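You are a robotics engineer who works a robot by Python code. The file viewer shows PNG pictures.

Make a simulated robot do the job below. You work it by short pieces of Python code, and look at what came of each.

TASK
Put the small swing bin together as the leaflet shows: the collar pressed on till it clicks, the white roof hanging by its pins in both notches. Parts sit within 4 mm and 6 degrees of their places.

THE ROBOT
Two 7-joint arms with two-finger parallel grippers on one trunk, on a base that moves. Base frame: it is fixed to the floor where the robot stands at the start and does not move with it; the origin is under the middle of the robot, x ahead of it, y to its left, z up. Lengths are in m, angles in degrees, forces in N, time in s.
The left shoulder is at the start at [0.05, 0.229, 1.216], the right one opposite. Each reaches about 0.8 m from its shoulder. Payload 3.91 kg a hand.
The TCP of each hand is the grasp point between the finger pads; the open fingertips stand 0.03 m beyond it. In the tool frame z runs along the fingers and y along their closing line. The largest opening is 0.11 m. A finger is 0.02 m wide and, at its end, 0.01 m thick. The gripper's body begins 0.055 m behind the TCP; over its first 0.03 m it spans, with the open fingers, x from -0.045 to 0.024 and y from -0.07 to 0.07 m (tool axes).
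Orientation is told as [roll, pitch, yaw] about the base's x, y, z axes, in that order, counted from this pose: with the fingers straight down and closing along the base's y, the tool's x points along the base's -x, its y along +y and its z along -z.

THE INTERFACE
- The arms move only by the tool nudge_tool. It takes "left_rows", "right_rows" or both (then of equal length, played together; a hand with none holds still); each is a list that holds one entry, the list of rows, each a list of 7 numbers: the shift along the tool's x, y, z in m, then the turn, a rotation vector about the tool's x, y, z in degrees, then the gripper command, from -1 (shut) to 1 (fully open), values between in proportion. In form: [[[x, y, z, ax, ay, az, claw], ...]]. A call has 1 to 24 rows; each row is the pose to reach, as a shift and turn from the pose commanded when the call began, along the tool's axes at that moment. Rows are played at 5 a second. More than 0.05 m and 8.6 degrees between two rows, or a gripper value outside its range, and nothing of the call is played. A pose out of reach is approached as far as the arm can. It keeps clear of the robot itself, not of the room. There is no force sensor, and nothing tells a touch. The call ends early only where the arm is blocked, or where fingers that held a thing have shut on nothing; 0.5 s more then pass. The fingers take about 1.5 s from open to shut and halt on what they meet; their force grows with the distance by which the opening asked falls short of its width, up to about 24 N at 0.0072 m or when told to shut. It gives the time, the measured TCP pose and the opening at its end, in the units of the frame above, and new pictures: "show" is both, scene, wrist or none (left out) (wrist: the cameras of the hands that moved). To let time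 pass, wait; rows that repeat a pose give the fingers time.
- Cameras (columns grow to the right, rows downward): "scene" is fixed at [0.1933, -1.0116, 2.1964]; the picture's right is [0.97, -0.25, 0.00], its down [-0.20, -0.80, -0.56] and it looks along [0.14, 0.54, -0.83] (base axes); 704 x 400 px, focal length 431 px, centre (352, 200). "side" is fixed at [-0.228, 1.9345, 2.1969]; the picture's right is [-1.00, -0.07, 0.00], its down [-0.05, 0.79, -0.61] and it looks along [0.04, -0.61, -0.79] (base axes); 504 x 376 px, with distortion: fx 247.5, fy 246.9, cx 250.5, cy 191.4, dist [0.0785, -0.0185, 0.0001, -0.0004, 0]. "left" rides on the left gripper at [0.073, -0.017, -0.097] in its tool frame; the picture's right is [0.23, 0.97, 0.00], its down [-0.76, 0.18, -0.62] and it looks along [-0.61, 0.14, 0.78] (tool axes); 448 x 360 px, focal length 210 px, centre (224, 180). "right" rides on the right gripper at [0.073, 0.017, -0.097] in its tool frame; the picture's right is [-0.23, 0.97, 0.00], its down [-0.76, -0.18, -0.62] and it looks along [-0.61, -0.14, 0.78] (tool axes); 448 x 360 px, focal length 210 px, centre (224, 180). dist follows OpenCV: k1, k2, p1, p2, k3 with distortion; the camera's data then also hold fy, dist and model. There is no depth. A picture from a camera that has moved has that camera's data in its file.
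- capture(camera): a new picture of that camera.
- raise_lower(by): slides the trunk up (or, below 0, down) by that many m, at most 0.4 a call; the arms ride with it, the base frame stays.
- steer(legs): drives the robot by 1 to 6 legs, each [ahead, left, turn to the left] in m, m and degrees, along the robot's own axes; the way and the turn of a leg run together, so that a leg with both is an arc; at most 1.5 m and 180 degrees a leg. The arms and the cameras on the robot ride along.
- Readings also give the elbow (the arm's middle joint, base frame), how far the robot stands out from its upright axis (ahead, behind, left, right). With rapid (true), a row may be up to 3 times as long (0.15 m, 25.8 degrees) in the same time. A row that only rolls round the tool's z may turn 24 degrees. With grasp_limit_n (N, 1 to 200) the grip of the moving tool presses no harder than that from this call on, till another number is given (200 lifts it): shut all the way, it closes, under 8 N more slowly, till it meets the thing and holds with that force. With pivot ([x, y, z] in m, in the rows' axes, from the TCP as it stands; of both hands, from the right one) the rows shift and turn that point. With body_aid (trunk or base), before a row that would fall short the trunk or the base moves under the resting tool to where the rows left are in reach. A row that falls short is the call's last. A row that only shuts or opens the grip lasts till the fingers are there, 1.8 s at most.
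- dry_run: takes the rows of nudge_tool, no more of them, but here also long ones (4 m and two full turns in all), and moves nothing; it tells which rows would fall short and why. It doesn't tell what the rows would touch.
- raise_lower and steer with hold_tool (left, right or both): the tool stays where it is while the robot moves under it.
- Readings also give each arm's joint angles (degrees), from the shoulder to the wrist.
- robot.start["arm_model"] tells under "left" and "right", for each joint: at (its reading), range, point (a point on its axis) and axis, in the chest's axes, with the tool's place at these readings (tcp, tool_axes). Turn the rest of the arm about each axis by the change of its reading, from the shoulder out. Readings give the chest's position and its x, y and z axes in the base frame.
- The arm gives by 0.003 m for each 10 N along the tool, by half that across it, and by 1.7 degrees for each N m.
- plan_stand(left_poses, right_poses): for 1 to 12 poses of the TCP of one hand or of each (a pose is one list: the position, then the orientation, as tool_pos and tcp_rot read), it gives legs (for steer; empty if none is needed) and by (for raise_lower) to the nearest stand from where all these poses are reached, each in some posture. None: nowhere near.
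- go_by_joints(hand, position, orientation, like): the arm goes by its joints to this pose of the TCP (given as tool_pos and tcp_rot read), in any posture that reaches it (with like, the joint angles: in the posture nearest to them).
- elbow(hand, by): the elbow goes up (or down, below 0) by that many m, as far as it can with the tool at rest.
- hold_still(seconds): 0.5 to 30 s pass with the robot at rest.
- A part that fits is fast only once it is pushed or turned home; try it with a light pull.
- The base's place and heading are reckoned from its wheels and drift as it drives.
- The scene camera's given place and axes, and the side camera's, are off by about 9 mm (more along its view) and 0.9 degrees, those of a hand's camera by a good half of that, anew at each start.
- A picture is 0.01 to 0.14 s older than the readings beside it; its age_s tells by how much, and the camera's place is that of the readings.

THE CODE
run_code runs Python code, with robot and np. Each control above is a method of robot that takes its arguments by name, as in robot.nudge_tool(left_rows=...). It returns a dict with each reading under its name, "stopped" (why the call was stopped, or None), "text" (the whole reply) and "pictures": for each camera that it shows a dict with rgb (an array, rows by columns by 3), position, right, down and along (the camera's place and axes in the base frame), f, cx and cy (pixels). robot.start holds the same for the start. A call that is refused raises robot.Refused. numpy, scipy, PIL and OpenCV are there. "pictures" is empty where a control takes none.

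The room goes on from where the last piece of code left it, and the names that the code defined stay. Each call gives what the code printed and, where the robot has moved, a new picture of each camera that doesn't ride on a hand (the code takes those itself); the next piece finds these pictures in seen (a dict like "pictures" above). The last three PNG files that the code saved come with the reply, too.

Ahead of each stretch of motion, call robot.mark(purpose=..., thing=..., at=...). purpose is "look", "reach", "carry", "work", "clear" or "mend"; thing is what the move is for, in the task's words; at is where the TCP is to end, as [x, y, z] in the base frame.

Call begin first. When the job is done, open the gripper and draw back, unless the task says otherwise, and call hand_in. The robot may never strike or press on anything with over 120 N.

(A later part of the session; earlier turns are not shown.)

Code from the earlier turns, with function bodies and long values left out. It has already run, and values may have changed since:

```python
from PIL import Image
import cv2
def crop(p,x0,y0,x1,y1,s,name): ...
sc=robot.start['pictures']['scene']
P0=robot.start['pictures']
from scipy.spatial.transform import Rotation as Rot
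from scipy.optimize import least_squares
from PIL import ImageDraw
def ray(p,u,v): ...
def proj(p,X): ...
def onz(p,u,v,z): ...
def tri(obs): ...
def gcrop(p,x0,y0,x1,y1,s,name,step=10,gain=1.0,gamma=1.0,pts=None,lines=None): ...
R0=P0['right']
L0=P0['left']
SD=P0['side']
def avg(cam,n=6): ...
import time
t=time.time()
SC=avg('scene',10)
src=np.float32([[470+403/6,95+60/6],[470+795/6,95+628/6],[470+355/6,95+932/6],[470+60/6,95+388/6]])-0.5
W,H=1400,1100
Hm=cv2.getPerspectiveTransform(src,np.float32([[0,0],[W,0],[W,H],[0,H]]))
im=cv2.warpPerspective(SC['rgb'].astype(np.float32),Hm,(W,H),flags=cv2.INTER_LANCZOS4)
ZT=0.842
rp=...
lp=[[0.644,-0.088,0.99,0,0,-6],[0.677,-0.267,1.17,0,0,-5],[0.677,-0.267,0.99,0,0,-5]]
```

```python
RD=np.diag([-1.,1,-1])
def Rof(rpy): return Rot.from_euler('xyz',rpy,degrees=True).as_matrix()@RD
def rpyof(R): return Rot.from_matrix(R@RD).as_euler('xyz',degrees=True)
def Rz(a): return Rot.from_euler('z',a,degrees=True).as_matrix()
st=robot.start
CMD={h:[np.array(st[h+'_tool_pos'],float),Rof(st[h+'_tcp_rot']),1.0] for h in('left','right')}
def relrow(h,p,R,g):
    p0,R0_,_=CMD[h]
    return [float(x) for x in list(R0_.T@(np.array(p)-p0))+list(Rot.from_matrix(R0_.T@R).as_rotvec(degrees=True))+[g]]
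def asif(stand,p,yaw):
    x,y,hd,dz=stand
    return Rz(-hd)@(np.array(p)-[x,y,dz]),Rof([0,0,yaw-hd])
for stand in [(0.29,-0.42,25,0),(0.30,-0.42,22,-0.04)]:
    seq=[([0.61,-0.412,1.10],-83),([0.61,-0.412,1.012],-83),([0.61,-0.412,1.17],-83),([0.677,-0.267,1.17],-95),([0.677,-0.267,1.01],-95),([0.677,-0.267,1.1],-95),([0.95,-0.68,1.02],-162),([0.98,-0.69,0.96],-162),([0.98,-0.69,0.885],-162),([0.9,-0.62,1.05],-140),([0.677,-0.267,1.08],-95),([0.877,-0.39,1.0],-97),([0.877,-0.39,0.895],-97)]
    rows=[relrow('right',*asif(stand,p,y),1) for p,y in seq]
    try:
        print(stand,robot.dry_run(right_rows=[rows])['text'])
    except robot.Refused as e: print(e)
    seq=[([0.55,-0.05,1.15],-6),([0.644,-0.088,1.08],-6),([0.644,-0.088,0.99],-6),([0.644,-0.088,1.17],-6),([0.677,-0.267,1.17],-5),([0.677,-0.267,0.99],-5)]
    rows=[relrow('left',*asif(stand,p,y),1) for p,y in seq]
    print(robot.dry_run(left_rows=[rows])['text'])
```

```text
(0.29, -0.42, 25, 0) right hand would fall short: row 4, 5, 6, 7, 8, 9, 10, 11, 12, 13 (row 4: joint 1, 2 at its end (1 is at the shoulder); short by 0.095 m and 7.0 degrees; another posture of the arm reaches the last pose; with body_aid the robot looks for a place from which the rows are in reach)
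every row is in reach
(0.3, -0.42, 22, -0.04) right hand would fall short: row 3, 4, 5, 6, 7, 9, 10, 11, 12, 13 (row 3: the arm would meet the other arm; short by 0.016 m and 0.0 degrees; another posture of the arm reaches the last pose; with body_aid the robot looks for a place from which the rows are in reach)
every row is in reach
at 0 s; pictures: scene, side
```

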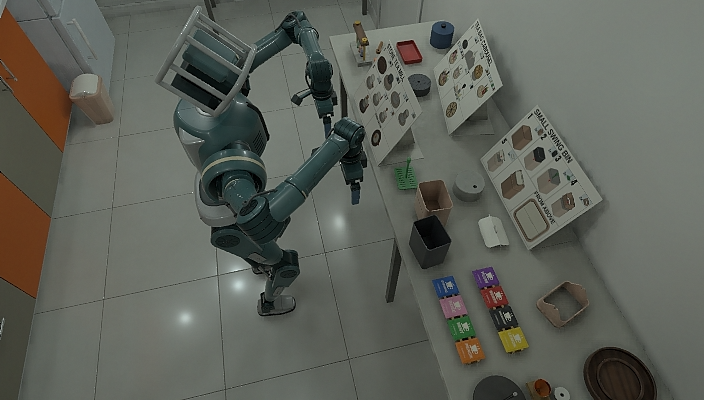

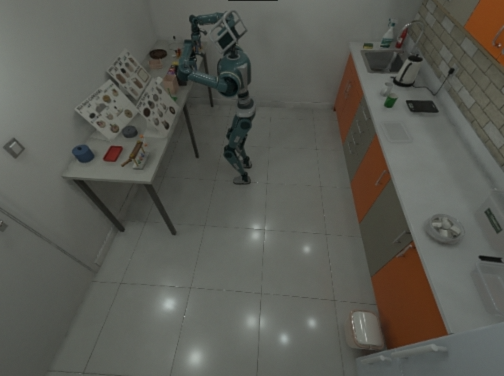

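```python
AM=robot.start['arm_model']
def fk(h,q,allpts=False):
    m=AM[h];R=np.eye(3);t=np.zeros(3);pts=[]
    for i in range(7):
        a=np.array(m['axis'][i]);a=a/np.linalg.norm(a);p=np.array(m['point'][i])
        pts.append(R@p+t)
        Ri=Rot.from_rotvec(a*np.radians(q[i]-m['at'][i])).as_matrix()
        t=t+R@(p-Ri@p);R=R@Ri
    out=(R@np.array(m['tcp'])+t,R@np.array(m['tool_axes']).T)
    return out+(np.array(pts),) if allpts else out
def ik(h,p,R,q0,w=1e-4):
    rg=np.array(AM[h]['range'])
    def f(q):
        pp,RR=fk(h,q)
        return np.r_[(pp-p)*10,Rot.from_matrix(RR@R.T).as_rotvec()*2,w*(q-q0)]
    s=least_squares(f,np.clip(q0,rg[:,0]+2.1,rg[:,1]-2.1),bounds=(rg[:,0]+2,rg[:,1]-2))
    return s.x,np.linalg.norm(s.fun[:3])/10
for stand in [(0.29,-0.42,25,0),(0.31,-0.38,18,-0.04)]:
    seq=[([0.61,-0.412,1.10],-83),([0.61,-0.412,1.012],-83),([0.61,-0.412,1.17],-83),([0.677,-0.267,1.17],-95),([0.677,-0.267,1.01],-95),([0.677,-0.267,1.1],-95),([0.95,-0.68,1.02],-162),([0.98,-0.69,0.96],-162),([0.98,-0.69,0.885],-162),([0.9,-0.62,1.05],-140),([0.677,-0.267,1.08],-95),([0.877,-0.39,1.0],-97),([0.877,-0.39,0.895],-97)]
    rows=[relrow('right',*asif(stand,p,y),1) for p,y in seq]
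    lr=[relrow('left',*asif(stand,[0.5,-0.02,1.19],-10),1)]*len(rows)
    print(stand,robot.dry_run(right_rows=[rows],left_rows=[lr])['text'])
    for q in [np.array(AM['right']['at']),np.array([111,45,-82,100,-67,97,-50.])]:
        for p,y in seq:
            pp,RR=asif(stand,p,y)
            q,e=ik('right',pp-[0,0,1.216],RR,q)
            print(np.round(q),round(e,4),fk('right',q,True)[2][3].round(2))
        print()
```

```text
(0.29, -0.42, 25, 0) right hand would fall short: row 4, 5, 6, 7, 8, 9, 10, 11, 12, 13 (row 4: joint 1, 2 at its end (1 is at the shoulder); short by 0.095 m and 7.0 degrees; another posture of the arm reaches the last pose; with body_aid the robot looks for a place from which the rows are in reach)
[-39. 145.  55. 134. -59.  64.   7.] 0.0 [ 0.22 -0.39  0.2 ]
[-59. 145.  55. 136. -82.  62.  20.] 0.0 [ 0.28 -0.39  0.13]
[-43. 139.  73. 129. -54.  82.   7.] 0.0 [ 0.22 -0.42  0.17]
[-64. 145.  85. 110. -67.  80.  15.] 0.0462 [ 0.29 -0.39  0.11]
[-64. 145.  60. 118. -78.  54.  16.] 0.064 [ 0.29 -0.39  0.11]
[-64. 145.  75. 114. -71.  69.  15.] 0.0481 [ 0.29 -0.39  0.11]
[-64. 117.  48.  70. -72.  77.   8.] 0.0 [ 0.19 -0.5   0.06]
[-64. 141.   0.  57. -20.  55. -17.] 0.0015 [ 0.28 -0.42  0.09]
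[-64. 138.  -0.  69. -25.  38. -13.] 0.0324 [ 0.27 -0.44  0.08]
[-37. 145.  -3.  87. -32.  53. -20.] 0.0 [ 0.22 -0.41  0.19]
[-64. 145.  72. 115. -73.  66.  15.] 0.0502 [ 0.29 -0.39  0.11]
[-64. 145.  46.  87. -66.  60. -20.] 0.0188 [ 0.29 -0.4   0.1 ]
[-64. 145.  31.  95. -67.  38. -17.] 0.0598 [ 0.29 -0.4   0.1 ]

[110.  44. -93. 134. -72.  88.  18.] 0.0 [ 0.27 -0.43  0.08]
[  99.   43. -103.  136.  -90.   81.   21.] 0.0 [ 0.29 -0.42  0.04]
[116.  43. -86. 129. -61.  95.  16.] 0.0 [ 0.26 -0.43  0.11]
[113.  19. -92.  95. -68.  94.  16.] 0.0 [ 0.33 -0.31  0.12]
[  99.   19. -103.  101.  -84.   79.   20.] 0.0 [ 0.35 -0.31  0.04]
[107.  20. -96.  99. -75.  87.  18.] 0.0 [ 0.34 -0.31  0.08]
[ 100.   67. -107.   70.  -84.   85.    9.] 0.0 [ 0.19 -0.51  0.02]
[  91.   60. -107.   56.  -80.   77.    1.] 0.0 [ 0.22 -0.49 -0.  ]
[  81.   56. -107.   49.  -77.   69.   -2.] 0.0 [ 0.24 -0.47 -0.04]
[ 101.   69. -101.   87.  -86.   90.    3.] 0.0 [ 0.18 -0.51  0.02]
[102.  20. -94. 100. -79.  88.  20.] 0.0 [ 0.34 -0.32  0.06]
[  93.   37. -100.   79.  -86.   82.  -17.] 0.0 [ 0.31 -0.4   0.01]
[  83.   35. -104.   74.  -91.   72.  -18.] 0.0 [ 0.31 -0.39 -0.04]

(0.31, -0.38, 18, -0.04) right hand would fall short: row 4, 5, 6, 7, 8, 9, 10, 11, 12, 13 (row 4: joint 2 at its end (1 is at the shoulder); short by 0.108 m and 8.0 degrees; another posture of the arm reaches the last pose; with body_aid the robot looks for a place from which the rows are in reach)
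[-31. 145.  57. 134. -50.  67.  -2.] 0.0 [ 0.2  -0.39  0.22]
[-51. 145.  58. 139. -73.  63.  12.] 0.0 [ 0.26 -0.39  0.16]
[-37. 140.  75. 127. -46.  85.  -0.] 0.0 [ 0.2  -0.41  0.2 ]
[-61. 145.  90. 112. -63.  82.  12.] 0.0533 [ 0.28 -0.39  0.13]
[-64. 145.  68. 121. -76.  60.  14.] 0.0605 [ 0.29 -0.39  0.11]
[-64. 145.  83. 117. -68.  74.  13.] 0.0512 [ 0.29 -0.39  0.11]
[-64. 123.  53.  67. -71.  82.   3.] 0.0 [ 0.22 -0.48  0.07]
[-64. 140.  17.  54. -36.  65. -13.] 0.0 [ 0.27 -0.43  0.09]
[-64. 145.   0.  64. -20.  45. -19.] 0.0218 [ 0.29 -0.41  0.09]
[-36. 145.   5.  85. -36.  61. -21.] 0.0 [ 0.22 -0.41  0.19]
[-64. 145.  80. 118. -70.  71.  13.] 0.052 [ 0.29 -0.39  0.11]
[-64. 145.  55.  89. -68.  67. -21.] 0.0186 [ 0.29 -0.39  0.11]
[-64. 145.  39.  97. -70.  45. -19.] 0.0495 [ 0.29 -0.4   0.1 ]

[117.  42. -90. 134. -63.  89.  12.] 0.0 [ 0.27 -0.42  0.11]
[ 107.   42. -100.  139.  -81.   81.   17.] 0.0 [ 0.28 -0.42  0.07]
[123.  41. -83. 127. -53.  97.  10.] 0.0 [ 0.25 -0.42  0.14]
[120.  16. -91.  95. -61.  95.  13.] 0.0 [ 0.31 -0.3   0.15]
[ 106.   17. -103.  105.  -77.   79.   19.] 0.0 [ 0.34 -0.3   0.08]
[114.  17. -95. 101. -68.  88.  16.] 0.0 [ 0.33 -0.3   0.12]
[ 106.   60. -110.   67.  -80.   88.    5.] 0.0 [ 0.22 -0.49  0.04]
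[  97.   54. -110.   53.  -78.   81.   -2.] 0.0 [ 0.25 -0.47  0.02]
[  88.   52. -110.   49.  -76.   73.   -4.] 0.0 [ 0.26 -0.46 -0.02]
[ 109.   63. -105.   85.  -82.   93.   -1.] 0.0 [ 0.2  -0.5   0.05]
[110.  17. -94. 103. -71.  88.  17.] 0.0 [ 0.33 -0.3   0.1 ]
[ 100.   34. -103.   81.  -81.   84.  -19.] 0.0 [ 0.31 -0.39  0.04]
[  90.   32. -107.   79.  -87.   73.  -19.] 0.0 [ 0.32 -0.38 -0.01]
at 0 s; pictures: scene, side
```

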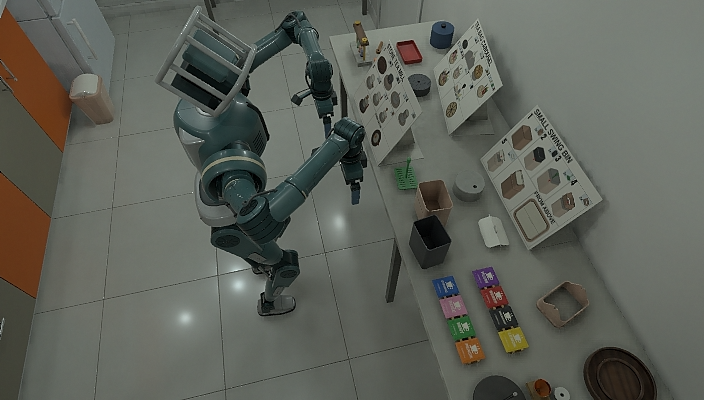

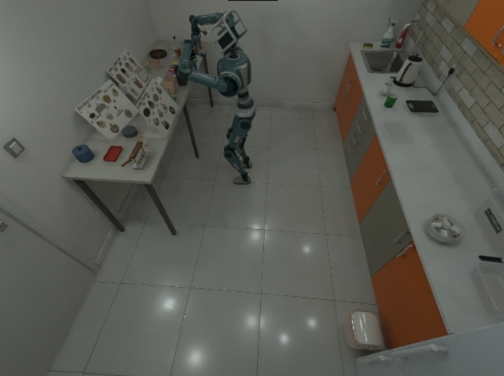

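```python
print('chest front',tri([(sc,269,137),(SD,217,68)]))
th=25
al=(Rz(-th/2)@np.array([0.285,-0.42,0]))/np.sinc(np.radians(th/2)/np.pi)
print(al)
robot.mark(purpose='reach',thing='black liner',at=[0.75,-0.55,1.235])
r=robot.steer(legs=[[float(al[0]),float(al[1]),th]])
print(r['text'])
LAST=r
R1=avg('right',4);L1=avg('left',4)
gcrop(R1,0,0,448,260,3,'a.png',gain=1.7,step=50)
gcrop(L1,0,0,448,260,3,'b.png',gain=1.7,step=50)
```

```text
chest front (array([ 0.1711, -0.0616,  1.1925]), [array([ 1. , -0.3]), array([0.4, 0. ])])
[ 0.1888 -0.4755  0.    ]
time_s: 4.6
left_tool_pos: [0.6102, -0.2792, 1.1878]
left_tcp_rot: [0.1, 0.1, 25.2]
left_gripper_width: 0.1101
left_joint angles: [111.3, 13.5, -82.5, 100.7, -67.1, 97.8, -89.9]
left_elbow: [0.4684, -0.0202, 1.3315]
right_tool_pos: [0.7509, -0.5444, 1.2354]
right_tcp_rot: [0.1, 0.1, 25.3]
right_gripper_width: 0.1101
right_joint angles: [-17.7, 123.0, 40.5, 109.0, -54.0, 95.9, -142.5]
right_elbow: [0.5985, -0.8021, 1.3847]
trunk travel left (down, up): [-0.436, 0.067]
robot x, y, heading: [0.2856, -0.4143, 25.1]
stands out: [0.413, 0.295, 0.334, 0.556]
chest position: [0.2858, -0.4158, 1.2163]
chest axes: [[0.9051, 0.4253, -0.0005], [-0.4253, 0.9051, 0.0002], [0.0005, 0.0, 1.0]]
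at 5 s; pictures: scene, side, a.png, b.png
```

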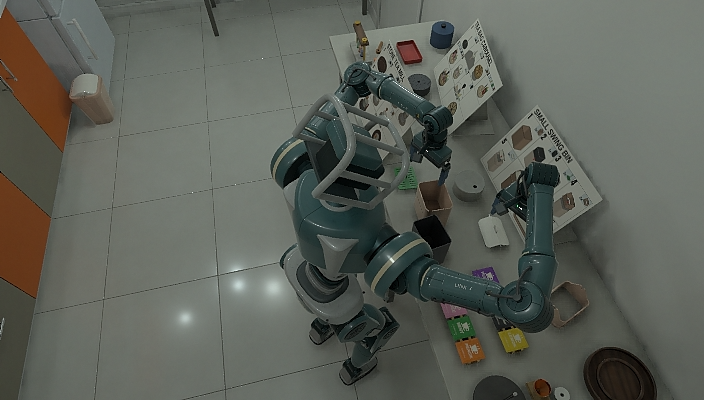

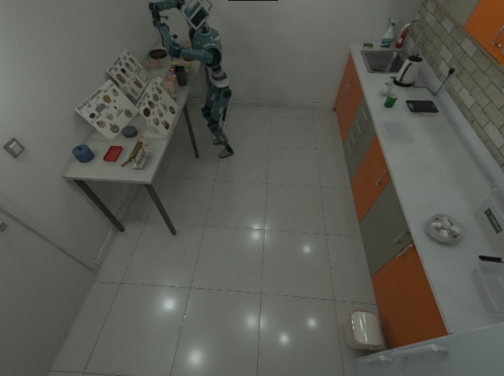

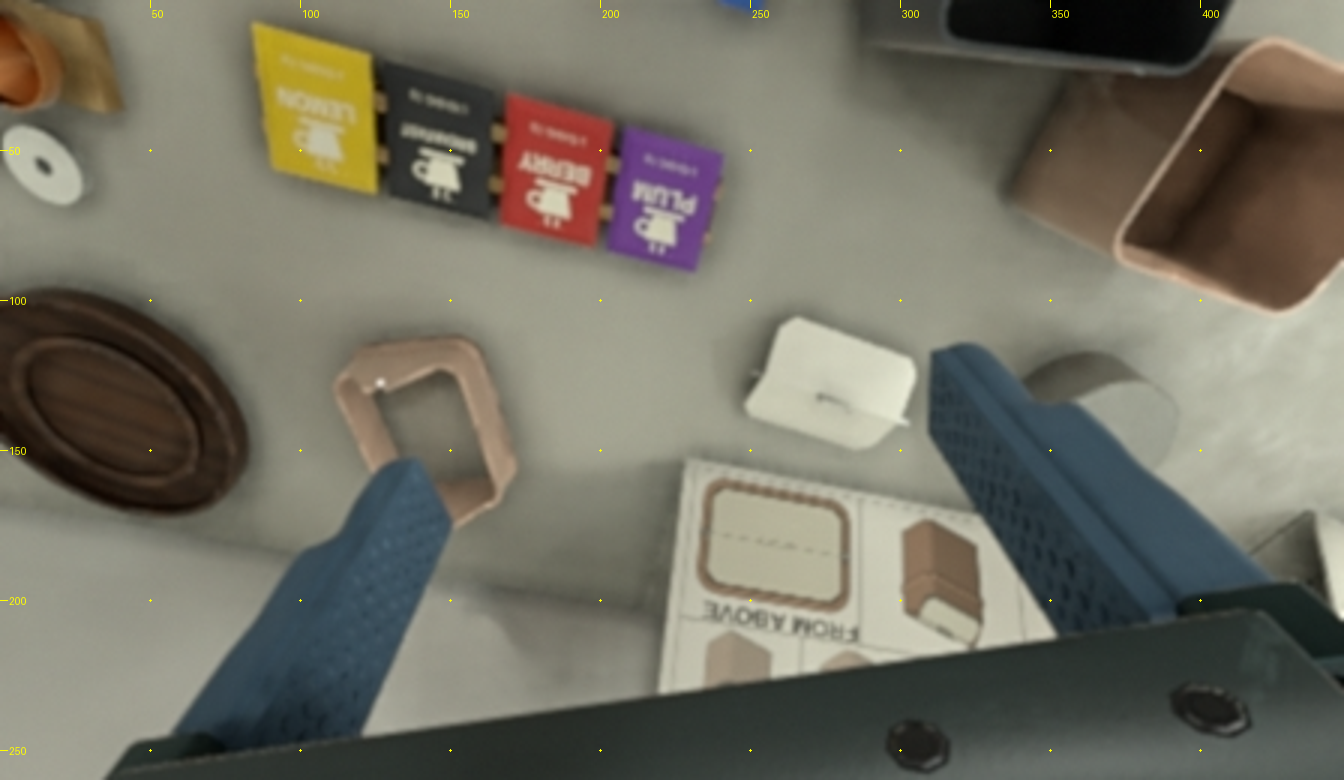

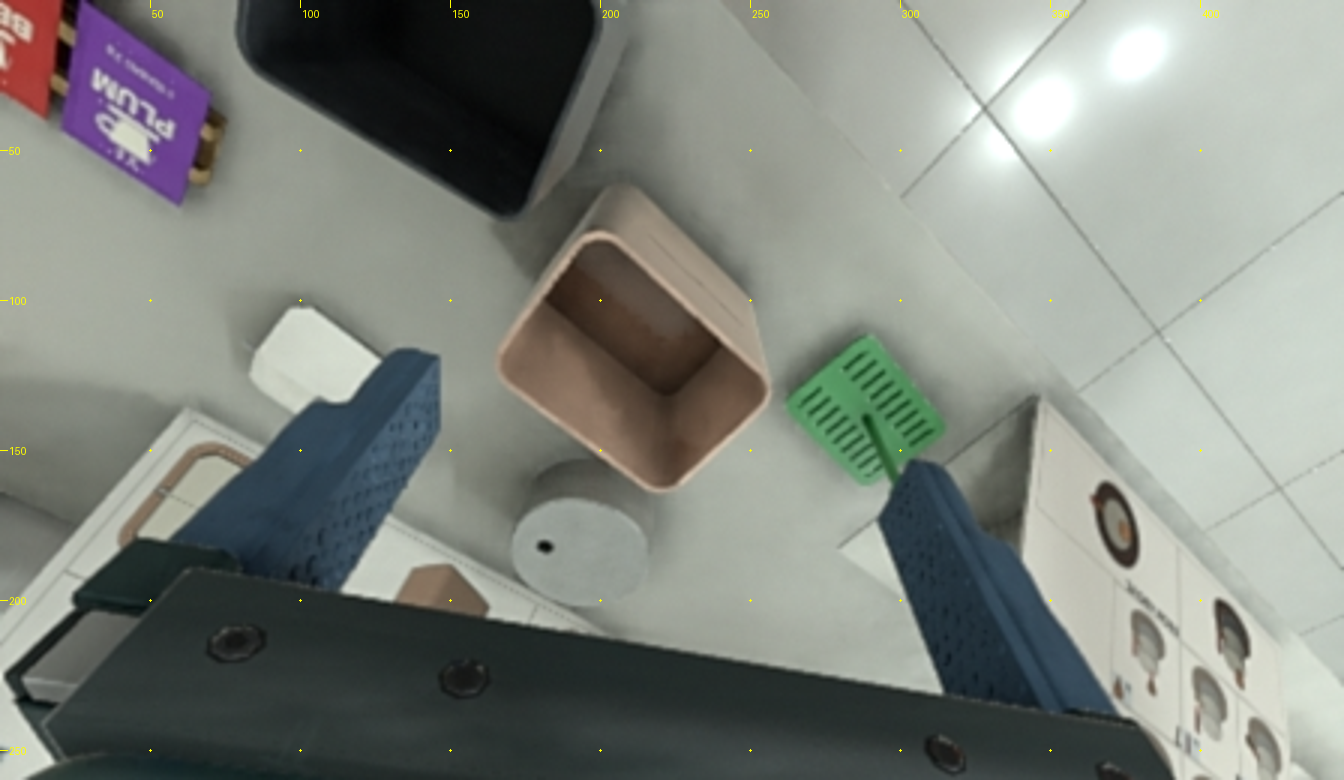

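```python
def sync(r,hands=('left','right')):
    for h in hands:
        CMD[h][0]=np.array(r[h+'_tool_pos'],float);CMD[h][1]=Rof(r[h+'_tcp_rot'])
sync(LAST)
def camR(p): 
    M=np.stack([p['right'],p['down'],p['along']],1);U,_,V=np.linalg.svd(M);return U@V
for h,p,rr in (('right',R0,st),('right',R1,LAST),('left',L0,st),('left',L1,LAST)):
    Rt=Rof(rr[h+'_tcp_rot']);pt=np.array(rr[h+'_tool_pos'])
    print(h,Rt.T@(p['position']-pt));print((Rt.T@camR(p)).T)
def fingerlines(h,w,pose=None):
    p,R=(CMD[h][:2] if pose is None else pose)
    return [np.array([[0.01,s*w/2,-0.03],[0.01,s*w/2,0.03],[-0.01,s*w/2,0.03],[-0.01,s*w/2,-0.03]])@R.T+p for s in(-1,1)]
gcrop(R1,40,100,420,270,3.6,'a.png',gain=2.4,step=20,lines=fingerlines('right',0.11))
gcrop(L1,30,100,410,270,3.6,'b.png',gain=2.4,step=20,lines=fingerlines('left',0.11))
q=robot.capture(camera='right');print(q['text'],q['taken'],q['pictures']['right']['position'],R1['position'])
```

```text
right [ 0.073   0.0174 -0.0965]
[[-0.2267  0.974  -0.0005]
 [-0.7624 -0.1778 -0.6222]
 [-0.606  -0.1407  0.7829]]
right [ 0.075   0.0163 -0.0954]
[[-0.2271  0.9739  0.0014]
 [-0.7615 -0.1767 -0.6236]
 [-0.6071 -0.1427  0.7817]]
left [ 0.0724 -0.018  -0.0983]
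[[ 0.2266  0.974   0.0011]
 [-0.7625  0.1781 -0.622 ]
 [-0.606   0.1401  0.783 ]]
left [ 0.0721 -0.016  -0.0965]
[[ 0.2263  0.9741  0.0022]
 [-0.7615  0.1784 -0.6232]
 [-0.6074  0.1393  0.7821]]
taken  [ 0.6764 -0.5618  1.331 ] [ 0.6764 -0.5618  1.331 ]
at 5 s; pictures: a.png, b.png
```

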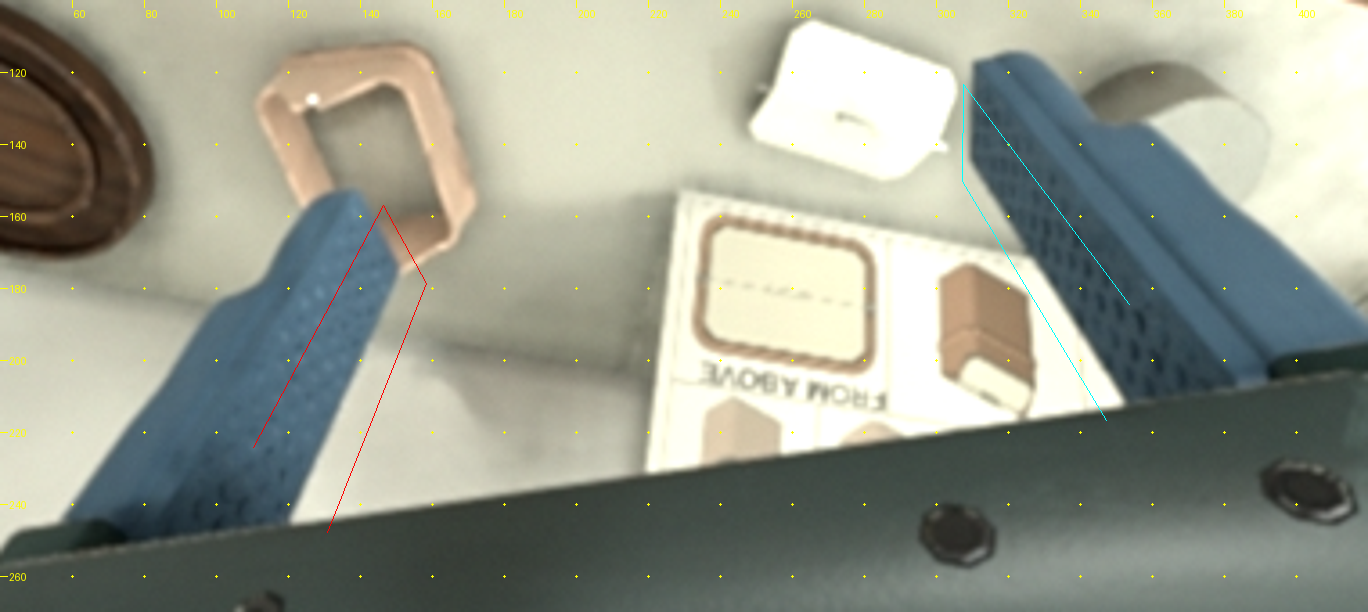

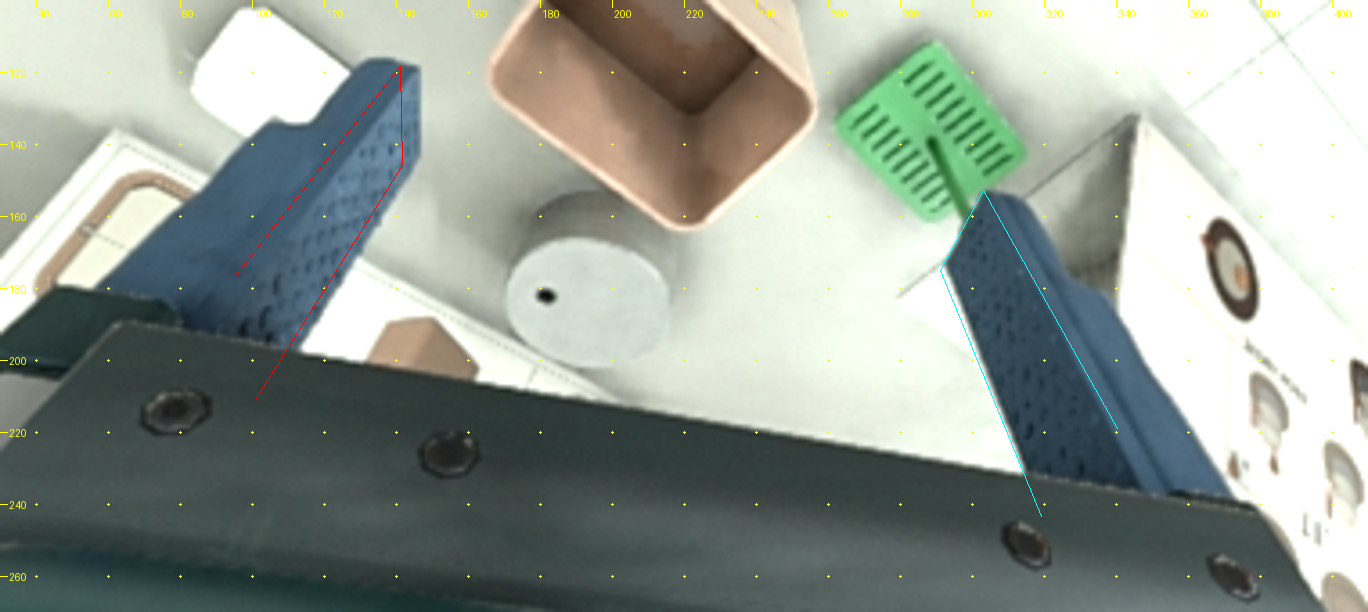

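```python
print(np.linalg.norm(R0['position']-L0['position']),np.linalg.norm(R1['position']-L1['position']),L1['position'])
print(Rot.from_matrix((camR(R0).T@camR(L0)).T@(camR(R1).T@camR(L1))).as_rotvec(degrees=True))
def nomM(h):
    s=1 if h=='right' else -1
    M=np.array([[-0.2265*s,0.974,0],[-0.7622,-0.1773*s,-0.6226],[-0.6064,-0.1410*s,0.7825]]).T
    U,_,V=np.linalg.svd(M)
    return np.array([0.073,0.017*s,-0.097]),U@V
def fakecam(h,p,R):
    t,M=nomM(h);C=R@M
    return dict(position=np.array(p)+R@t,right=C[:,0],down=C[:,1],along=C[:,2],f=209.8,cx=224.,cy=180.,rgb=(L1 if h=='left' else R1)['rgb'])
def rrect(w,l,r,n=6):
    P=[]
    for k,(sx,sy) in enumerate([(1,1),(-1,1),(-1,-1),(1,-1)]):
        for a in np.linspace(0,np.pi/2,n)+k*np.pi/2:
            P.append([sx*(w/2-r)+r*np.cos(a),sy*(l/2-r)+r*np.sin(a),0])
    return np.array(P+[P[0]])
def place(P,x,y,z,yaw): return np.asarray(P)@Rz(yaw).T+[x,y,z]
lines=[place(rrect(.09,.125,.015),.677,-.267,.98,-5),place(rrect(.09,.125,.015),.677,-.267,1.04,-5),place(rrect(.075,.105,.01),.644,-.088,.856,-6),np.array([[.644,-.088,.856],[.644,-.088,.99]])]
cands=[([0.53,-0.07,1.13],[-15,-30,-15]),([0.54,-0.075,1.12],[-20,-22,-20]),([0.52,-0.08,1.14],[-10,-40,-20])]
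for (p,rpy),nm in zip(cands,'abc'):
    fc=fakecam('left',p,Rof(rpy));print(fc['position'])
    gcrop(fc,0,0,448,260,1.5,nm+'.png',step=0,lines=lines)
    print(robot.dry_run(left_rows=[[relrow('left',p,Rof(rpy),1),relrow('left',[.644,-.088,1.05],Rof([0,0,-6]),1),relrow('left',[.644,-.088,.99],Rof([0,0,-6]),1)]])['text'])
    Rc=np.array(LAST['chest axes']).T
    print(ik('left',Rc.T@(np.array(p)-LAST['chest position']),Rc.T@Rof(rpy),np.array(AM['left']['at'])))
```

```text
0.26815003263098813 0.2719525877795613 [ 0.552  -0.3245  1.2844]
[-0.0386  0.0673  0.0471]
[ 0.4238 -0.0326  1.1785]
every row is in reach
(array([  67.8861,   74.2505,  -49.5086,  128.9589,  -74.283 ,   76.261 ,
       -170.    ]), np.float64(1.611672226632372e-05))
[ 0.4481 -0.0233  1.1826]
every row is in reach
(array([  52.534 ,   55.5219,  -29.1567,  120.5029,  -77.4035,   99.4453,
       -170.    ]), np.float64(1.007675096850947e-05))
[ 0.408  -0.0391  1.1685]
every row is in reach
(array([  31.5565,   45.989 ,    1.8211,  136.0446,  -89.9786,  102.5085,
       -170.    ]), np.float64(0.0007010648683961654))
at 5 s; pictures: scene, side, a.png, b.png, c.png
```

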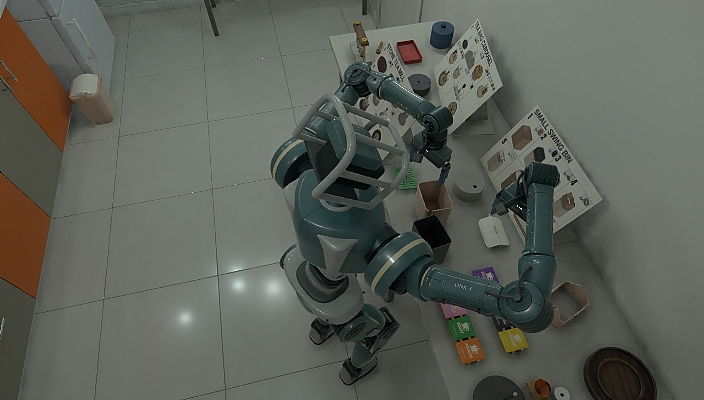

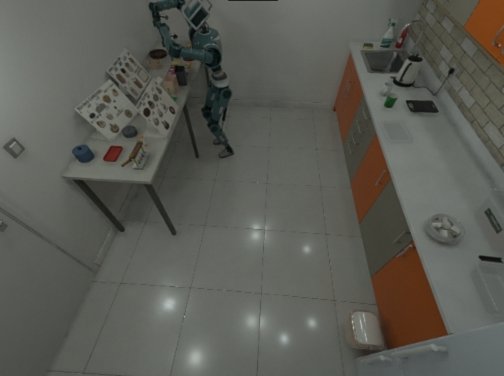

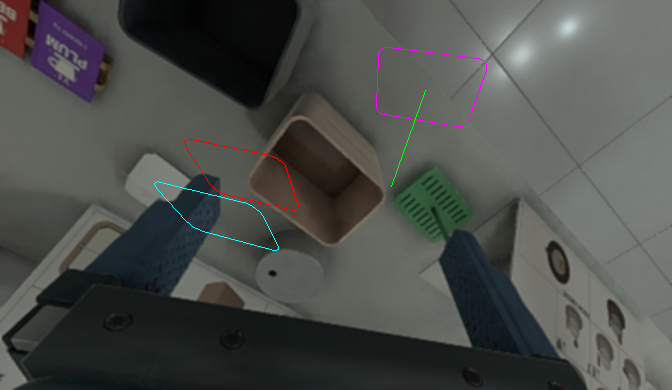

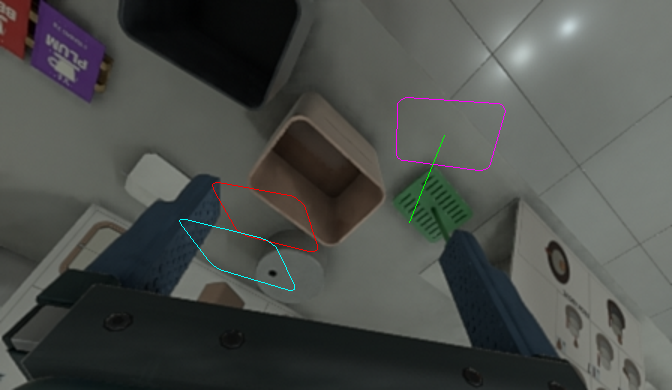

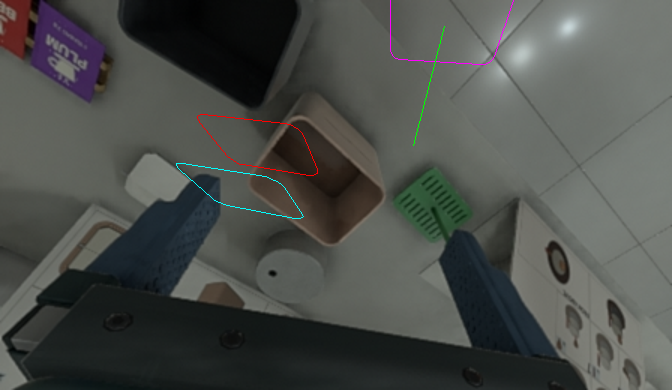

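```python
cands=[([0.555,-0.085,1.13],[-33,-14,5]),([0.56,-0.08,1.15],[-32,-8,10]),([0.58,-0.08,1.14],[-35,-5,10])]
ims=[]
for (p,rpy),nm in zip(cands,'abc'):
    fc=fakecam('left',p,Rof(rpy));print(fc['position'])
    gcrop(fc,0,0,448,260,1.2,'t.png',step=0,lines=lines);ims.append(np.array(Image.open('t.png')))
    q,e=ik('left',Rc.T@(np.array(p)-LAST['chest position']),Rc.T@Rof(rpy),np.array(AM['left']['at']))
    print(q.round(),e,(fk('left',q,True)[2][[3,5]]@Rc.T+LAST['chest position']))
    print('extents',np.array([[0,-.065,.03],[0,.065,.03],[-.045,-.07,-.055],[-.045,.07,-.055]])@Rof(rpy).T+p)
import os;os.remove('t.png')
Image.fromarray(np.vstack(ims)).save('a.png')
```

```text
[ 0.4592 -0.0547  1.2003]
[  90.   68.  -77.  118.  -61.   74. -155.] 2.1694701803116475e-06 [[0.2344 0.1234 1.2218]
 [0.5076 0.0148 1.2846]]
extents [[ 0.5587 -0.1558  1.1399]
 [ 0.5663 -0.0457  1.0712]
 [ 0.5807 -0.1116  1.2226]
 [ 0.5888  0.007   1.1487]]
[ 0.4699 -0.0583  1.2302]
[  93.   65.  -75.  115.  -60.   80. -146.] 1.855161829914181e-06 [[0.2517 0.1227 1.2282]
 [0.5204 0.0153 1.3095]]
extents [[ 0.5711 -0.1502  1.1589]
 [ 0.5614 -0.0399  1.0907]
 [ 0.5977 -0.104   1.2392]
 [ 0.5872  0.0147  1.1657]]
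[ 0.4935 -0.0529  1.2225]
[  89.   61.  -74.  109.  -59.   81. -147.] 1.7024580626272778e-06 [[0.2731 0.1209 1.2189]
 [0.5477 0.025  1.295 ]]
extents [[ 0.5911 -0.1496  1.1527]
 [ 0.5791 -0.0436  1.0784]
 [ 0.6213 -0.0989  1.2288]
 [ 0.6083  0.0152  1.1488]]
at 5 s; pictures: a.png
```

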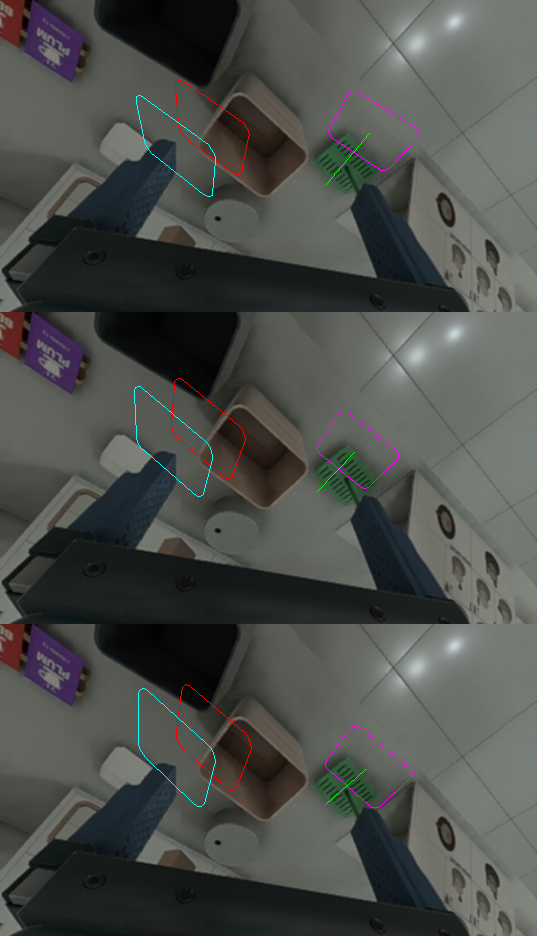

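```python
from scipy.interpolate import PchipInterpolator
LOG=[]
def gw(w): return float(np.clip(w/0.11*2-1,-1,1))
def mkrows(h,wps,n=None,v=0.035,w=6.0,ease=True):
    # wps: list of (pos, R or rpy, grip); smooth path through them
    K=[np.r_[np.zeros(6),CMD[h][2]]]
    for p,R,g in wps:
        R=CMD[h][1] if R is None else (Rof(R) if np.ndim(R)==1 else R)
        K.append(np.array(relrow(h,p,R,K[-1][6] if g is None else g)))
    K=np.array(K);D=np.diff(K,axis=0)
    d=np.maximum(np.maximum(np.linalg.norm(D[:,:3],axis=1)/v,np.linalg.norm(D[:,3:6],axis=1)/w),1e-3)
    s=np.r_[0,np.cumsum(d)]
    if n is None: n=int(min(24,max(1,np.ceil(s[-1]+(1 if ease and s[-1]>1 else 0)))))
    t=np.arange(1,n+1)/n
    if ease and n>2:
        a=min(0.5,2.0/n);vm=1/(1-a)
        t=np.where(t<a,vm*t*t/(2*a),np.where(t>1-a,1-vm*(1-t)**2/(2*a),vm*(t-a/2)))
    rows=PchipInterpolator(s,K)(t*s[-1]);rows[-1]=K[-1];rows[:,6]=np.clip(rows[:,6],-1,1)
    return rows
def fkw(h,r):
    Rc=Rz(CH[3]);p,R=fk(h,np.array(r[h+'_joint angles']))
    return Rc@p+CH[:3],Rc@R
CH=np.array([0.2857,-0.415,1.2163,25.17])
def report(r,hs):
    print('t',r['time_s'],'stopped',r['stopped'],'trunk',r['trunk travel left (down, up)'],'base',r['robot x, y, heading'])
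    for h in hs:
        pf,Rf=fkw(h,r)
        print(h,'cmd',CMD[h][0],rpyof(CMD[h][1]).round(2),'read',r[h+'_tool_pos'],r[h+'_tcp_rot'],'fk',pf,rpyof(Rf).round(2),'w',r[h+'_gripper_width'],'q',r[h+'_joint angles'],'elbow',r[h+'_elbow'])
def play(rowsd,**kw):
    global LAST
    r=robot.nudge_tool(**{h+'_rows':[np.asarray(x).tolist()] for h,x in rowsd.items()},**kw)
    for h,x in rowsd.items():
        x=np.asarray(x)[-1];p,R,g=CMD[h]
        CMD[h]=[p+R@x[:3],R@Rot.from_rotvec(x[3:6],degrees=True).as_matrix(),float(x[6])]
    LAST=r;LOG.append((r,{h:[np.copy(a) for a in CMD[h]] for h in CMD}))
    report(r,rowsd.keys())
    if r['stopped']: print(r['text']);sync(r,rowsd.keys())
    return r
def mv(h,wps,n=None,v=0.035,w=6.0,ease=True,dry=False,**kw):
    rows=mkrows(h,wps,n,v,w,ease)
    t=robot.dry_run(**{h+'_rows':[rows.tolist()]})['text']
    if dry or 'every row is in reach' not in t:
        print('DRY',len(rows),t)
        if not dry: raise RuntimeError('not in reach')
        return rows
    return play({h:rows},**kw)
PICS={}
def snap(h,name,n=4):
    p=avg(h,n);p['hand']=h;p['r']=LAST
    if h in CMD: p['cmd']=[np.copy(a) for a in CMD[h]]
    PICS[name]=p;return p
for nm,p,h,rr in (('R0',R0,'right',st),('L0',L0,'left',st),('R1',R1,'right',LAST),('L1',L1,'left',LAST)):
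    p=dict(p);p['hand']=h;p['r']=rr;PICS[nm]=p
LOG.append((LAST,{h:[np.copy(a) for a in CMD[h]] for h in CMD}))
for h in CMD: CMD[h][1]=Rof([0,0,25.17])
robot.mark(purpose='reach',thing='green drain grid',at=[0.555,-0.085,1.13])
r=mv('left',[([0.555,-0.085,1.13],[-33,-14,5],1)])
L2=snap('left','L2')
gcrop(L2,0,0,448,260,3,'a.png',gain=1.5,step=50)
```

```text
t 6.9 stopped None trunk [-0.436, 0.067] base [0.2854, -0.4142, 25.1]
left cmd [ 0.555 -0.085  1.13 ] [-33. -14.   5.] read [0.5539, -0.0863, 1.1301] [-33.2, -14.0, 5.0] fk [ 0.5545 -0.0837  1.1307] [-33.17 -13.99   5.15] w 0.1101 q [84.4, 67.8, -69.9, 118.3, -62.5, 76.0, -153.4] elbow [0.2362, 0.1198, 1.2103]
at 7 s; pictures: scene, side, a.png
```

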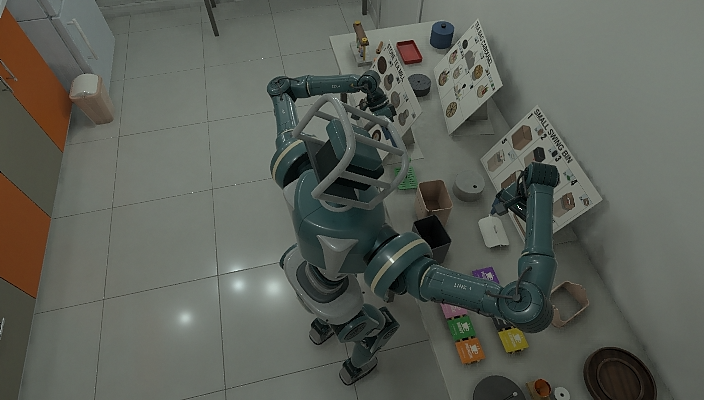

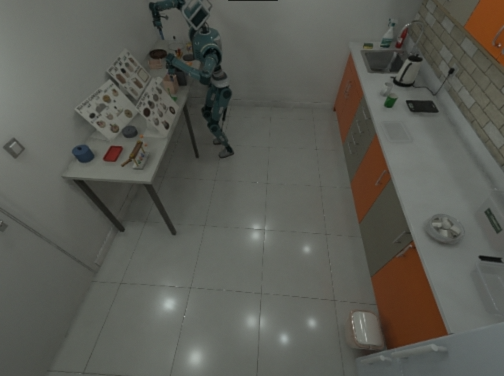

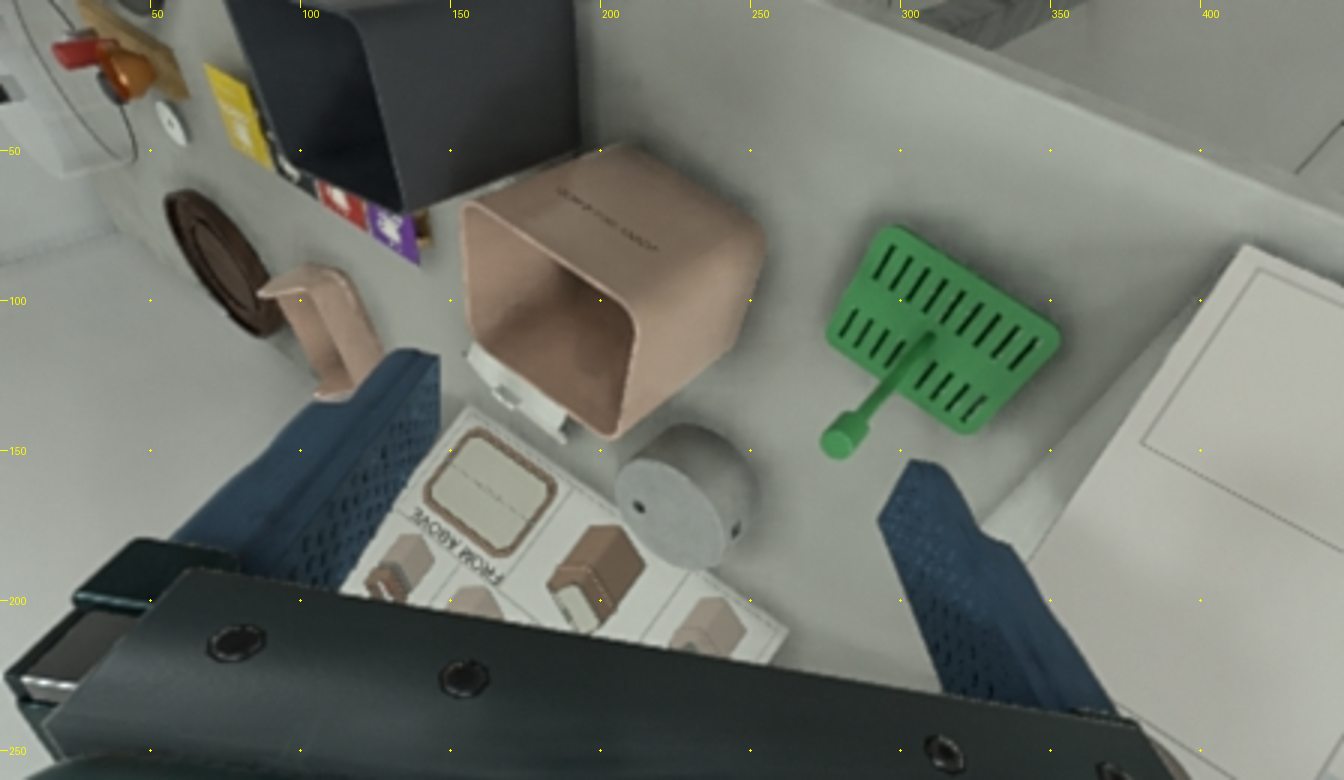

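```python
robot.mark(purpose='reach',thing='black liner',at=[0.625,-0.41,1.16])
try:
    r=robot.go_by_joints(hand='right',position=[0.625,-0.41,1.16],orientation=[0,0,-83],like=[116,43,-86,127,-61,95,16])
    LAST=r;CMD['right']=[np.array([0.625,-0.41,1.16]),Rof([0,0,-83]),1.0];report(r,['right','left'])
    LOG.append((r,{h:[np.copy(a) for a in CMD[h]] for h in CMD}))
    R2=snap('right','R2')
    gcrop(R2,0,0,448,260,3,'a.png',gain=1.7,step=50)
except robot.Refused as e: print('refused',e)
```

```text
t 11.5 stopped None trunk [-0.436, 0.067] base [0.2854, -0.4142, 25.1]
right cmd [ 0.625 -0.41   1.16 ] [  0.   0. -83.] read [0.6253, -0.409, 1.1591] [0.3, 0.1, -82.7] fk [ 0.6251 -0.4087  1.16  ] [  0.2    0.06 -82.67] w 0.1101 q [111.8, 44.7, -84.1, 127.6, -64.8, 96.9, 13.1] elbow [0.7114, -0.6921, 1.3044]
left cmd [ 0.555 -0.085  1.13 ] [-33. -14.   5.] read [0.5537, -0.0863, 1.1301] [-33.1, -14.0, 5.1] fk [ 0.5543 -0.0834  1.1301] [-33.12 -13.86   5.25] w 0.1101 q [85.0, 67.9, -70.7, 118.3, -62.4, 75.8, -153.4] elbow [0.2377, 0.1215, 1.2115]
at 11 s; pictures: scene, side, a.png
```

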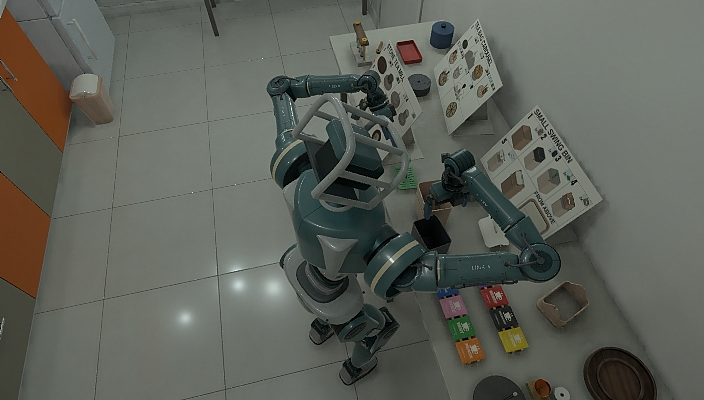

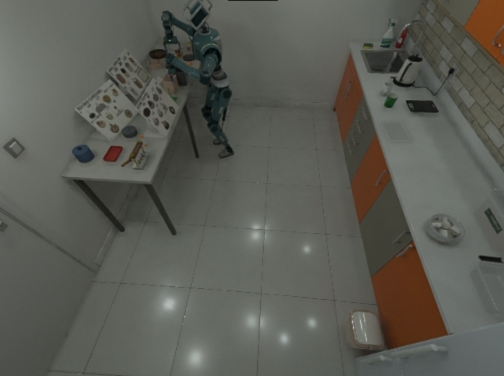

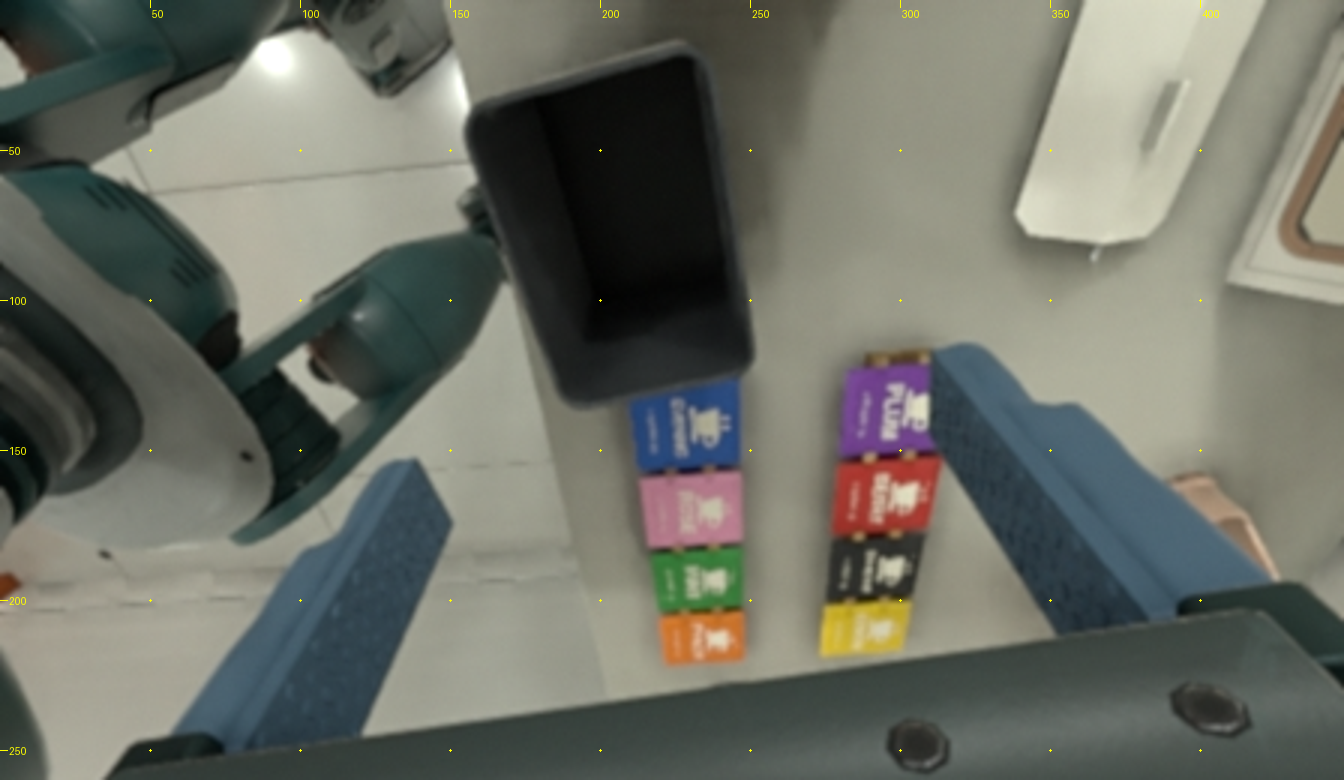

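```python
SC1=avg('scene',4);PICS['SC']=dict(SC,hand='scene');PICS['SC1']=dict(SC1,hand='scene')
def montage(items,name,rad=9,s=9,cols=8):
    W=2*rad*s;rows=(len(items)+cols-1)//cols
    M=Image.new('RGB',(cols*(W+4),rows*(W+4)))
    for i,(lab,pn,u,v) in enumerate(items):
        rgb=np.asarray(PICS[pn]['rgb']).astype(np.float32)
        g=(np.arange(W)+.5)/s-rad
        mx,my=np.meshgrid((g+u-.5).astype(np.float32),(g+v-.5).astype(np.float32))
        t=cv2.remap(rgb,mx,my,cv2.INTER_CUBIC);t=np.clip(t*235/max(t.max(),1),0,255).astype(np.uint8)
        im=Image.fromarray(t);d=ImageDraw.Draw(im);c=W/2
        d.line([(c-s,c),(c+s,c)],fill=(255,0,0));d.line([(c,c-s),(c,c+s)],fill=(255,0,0));d.text((2,2),f'{lab} {pn} {u:.1f},{v:.1f}',fill=(0,255,255))
        M.paste(im,((i%cols)*(W+4),(i//cols)*(W+4)))
    M.save(name)
PT={'leafBR':{'R1':(228.7,152.7),'R2':(409,94),'L1':(62.3,135.7),'L2':(155.7,135),'SC':(529.2,250.3)},
'leafBL':{'L2':(263,210),'SC':(480,159.7)},
'leaf2':{'L1':(346.7,132),'L2':(414.5,81.5),'L0':(211.5,158),'R0':(374,116),'SC':(378,165)},
'hole':{'L1':(181.7,182.2),'L2':(213.2,169),'SC':(475,186.5)},
'purp++':{'R1':(231.7,90.3),'L1':(60,68.7),'L2':(140,88.3),'SC':(492.5,266.5)},
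'purp-+':{'R1':(241,51),'R2':(282.3,123),'L1':(70.3,31),'SC':(472,271),'R0':(182,207.5)},
'purp+-':{'R1':(202,83),'L1':(20.3,43),'SC':(499.6,285),'R0':(171,225)},
'purp--':{'R1':(208.3,42),'R2':(279.7,152.3),'SC':(478.8,288.6)},
'red--':{'R1':(168.7,31),'R2':(277.3,178.7),'SC':(487.6,309)},
'red+-':{'R1':(166.7,75),'R2':(308.7,177.3),'SC':(509,304)},
'red++':{'R1':(199,82.3),'R2':(314,152.3),'L1':(15.7,39.3),'SC':(501,285.6)},
'yel--':{'R1':(84,7),'R2':(273.3,218.7),'SC':(507,353.5),'L2':(68,21)},
'yel+-':{'R1':(90.3,56.3),'R2':(301,216.7),'SC':(529,347)},
'yel++':{'R1':(126,64.7),'R2':(303.7,200),'SC':(520,326.8)},
'blue-+':{'R2':(210,132.7),'SC':(432,280),'R0':(168,172)},
'or--':{'R2':(221.7,221.3),'SC':(463,365),'R0':(77,186.5)},
'pinB':{'R1':(251,124),'R2':(364.7,86.5),'L1':(81,114),'SC':(501,246.5)},
'pinA':{'R1':(303,141.3),'L2':(188.3,147.3),'SC':(489.3,214.3)},
}
GP={'right':{'f-+':(138.5,153),'f--':(151,174.3),'f++':(310,117),'f+-':(309.7,144),'s1':(404,236.3),'s2':(306,248.5),'s3':(110,272.5),'s4':(43,281)},
    'left':{'f-+':(146.7,118.7),'f--':(146.7,143),'f++':(303.3,153.3),'f+-':(292.5,173.3),'s1':(372.5,260.3),'s2':(314.7,251.2),'s3':(154.7,226.2),'s4':(78.7,214.3)}}
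montage([(k,pn,*uv) for k,d in PT.items() for pn,uv in d.items()],'a.png',rad=8,s=9,cols=9)
montage([(k,'R2' if h=='right' else 'L2',*uv) for h,d in GP.items() for k,uv in d.items()],'b.png',rad=16,s=9,cols=4)
```

```text
at 11 s; pictures: a.png, b.png
```

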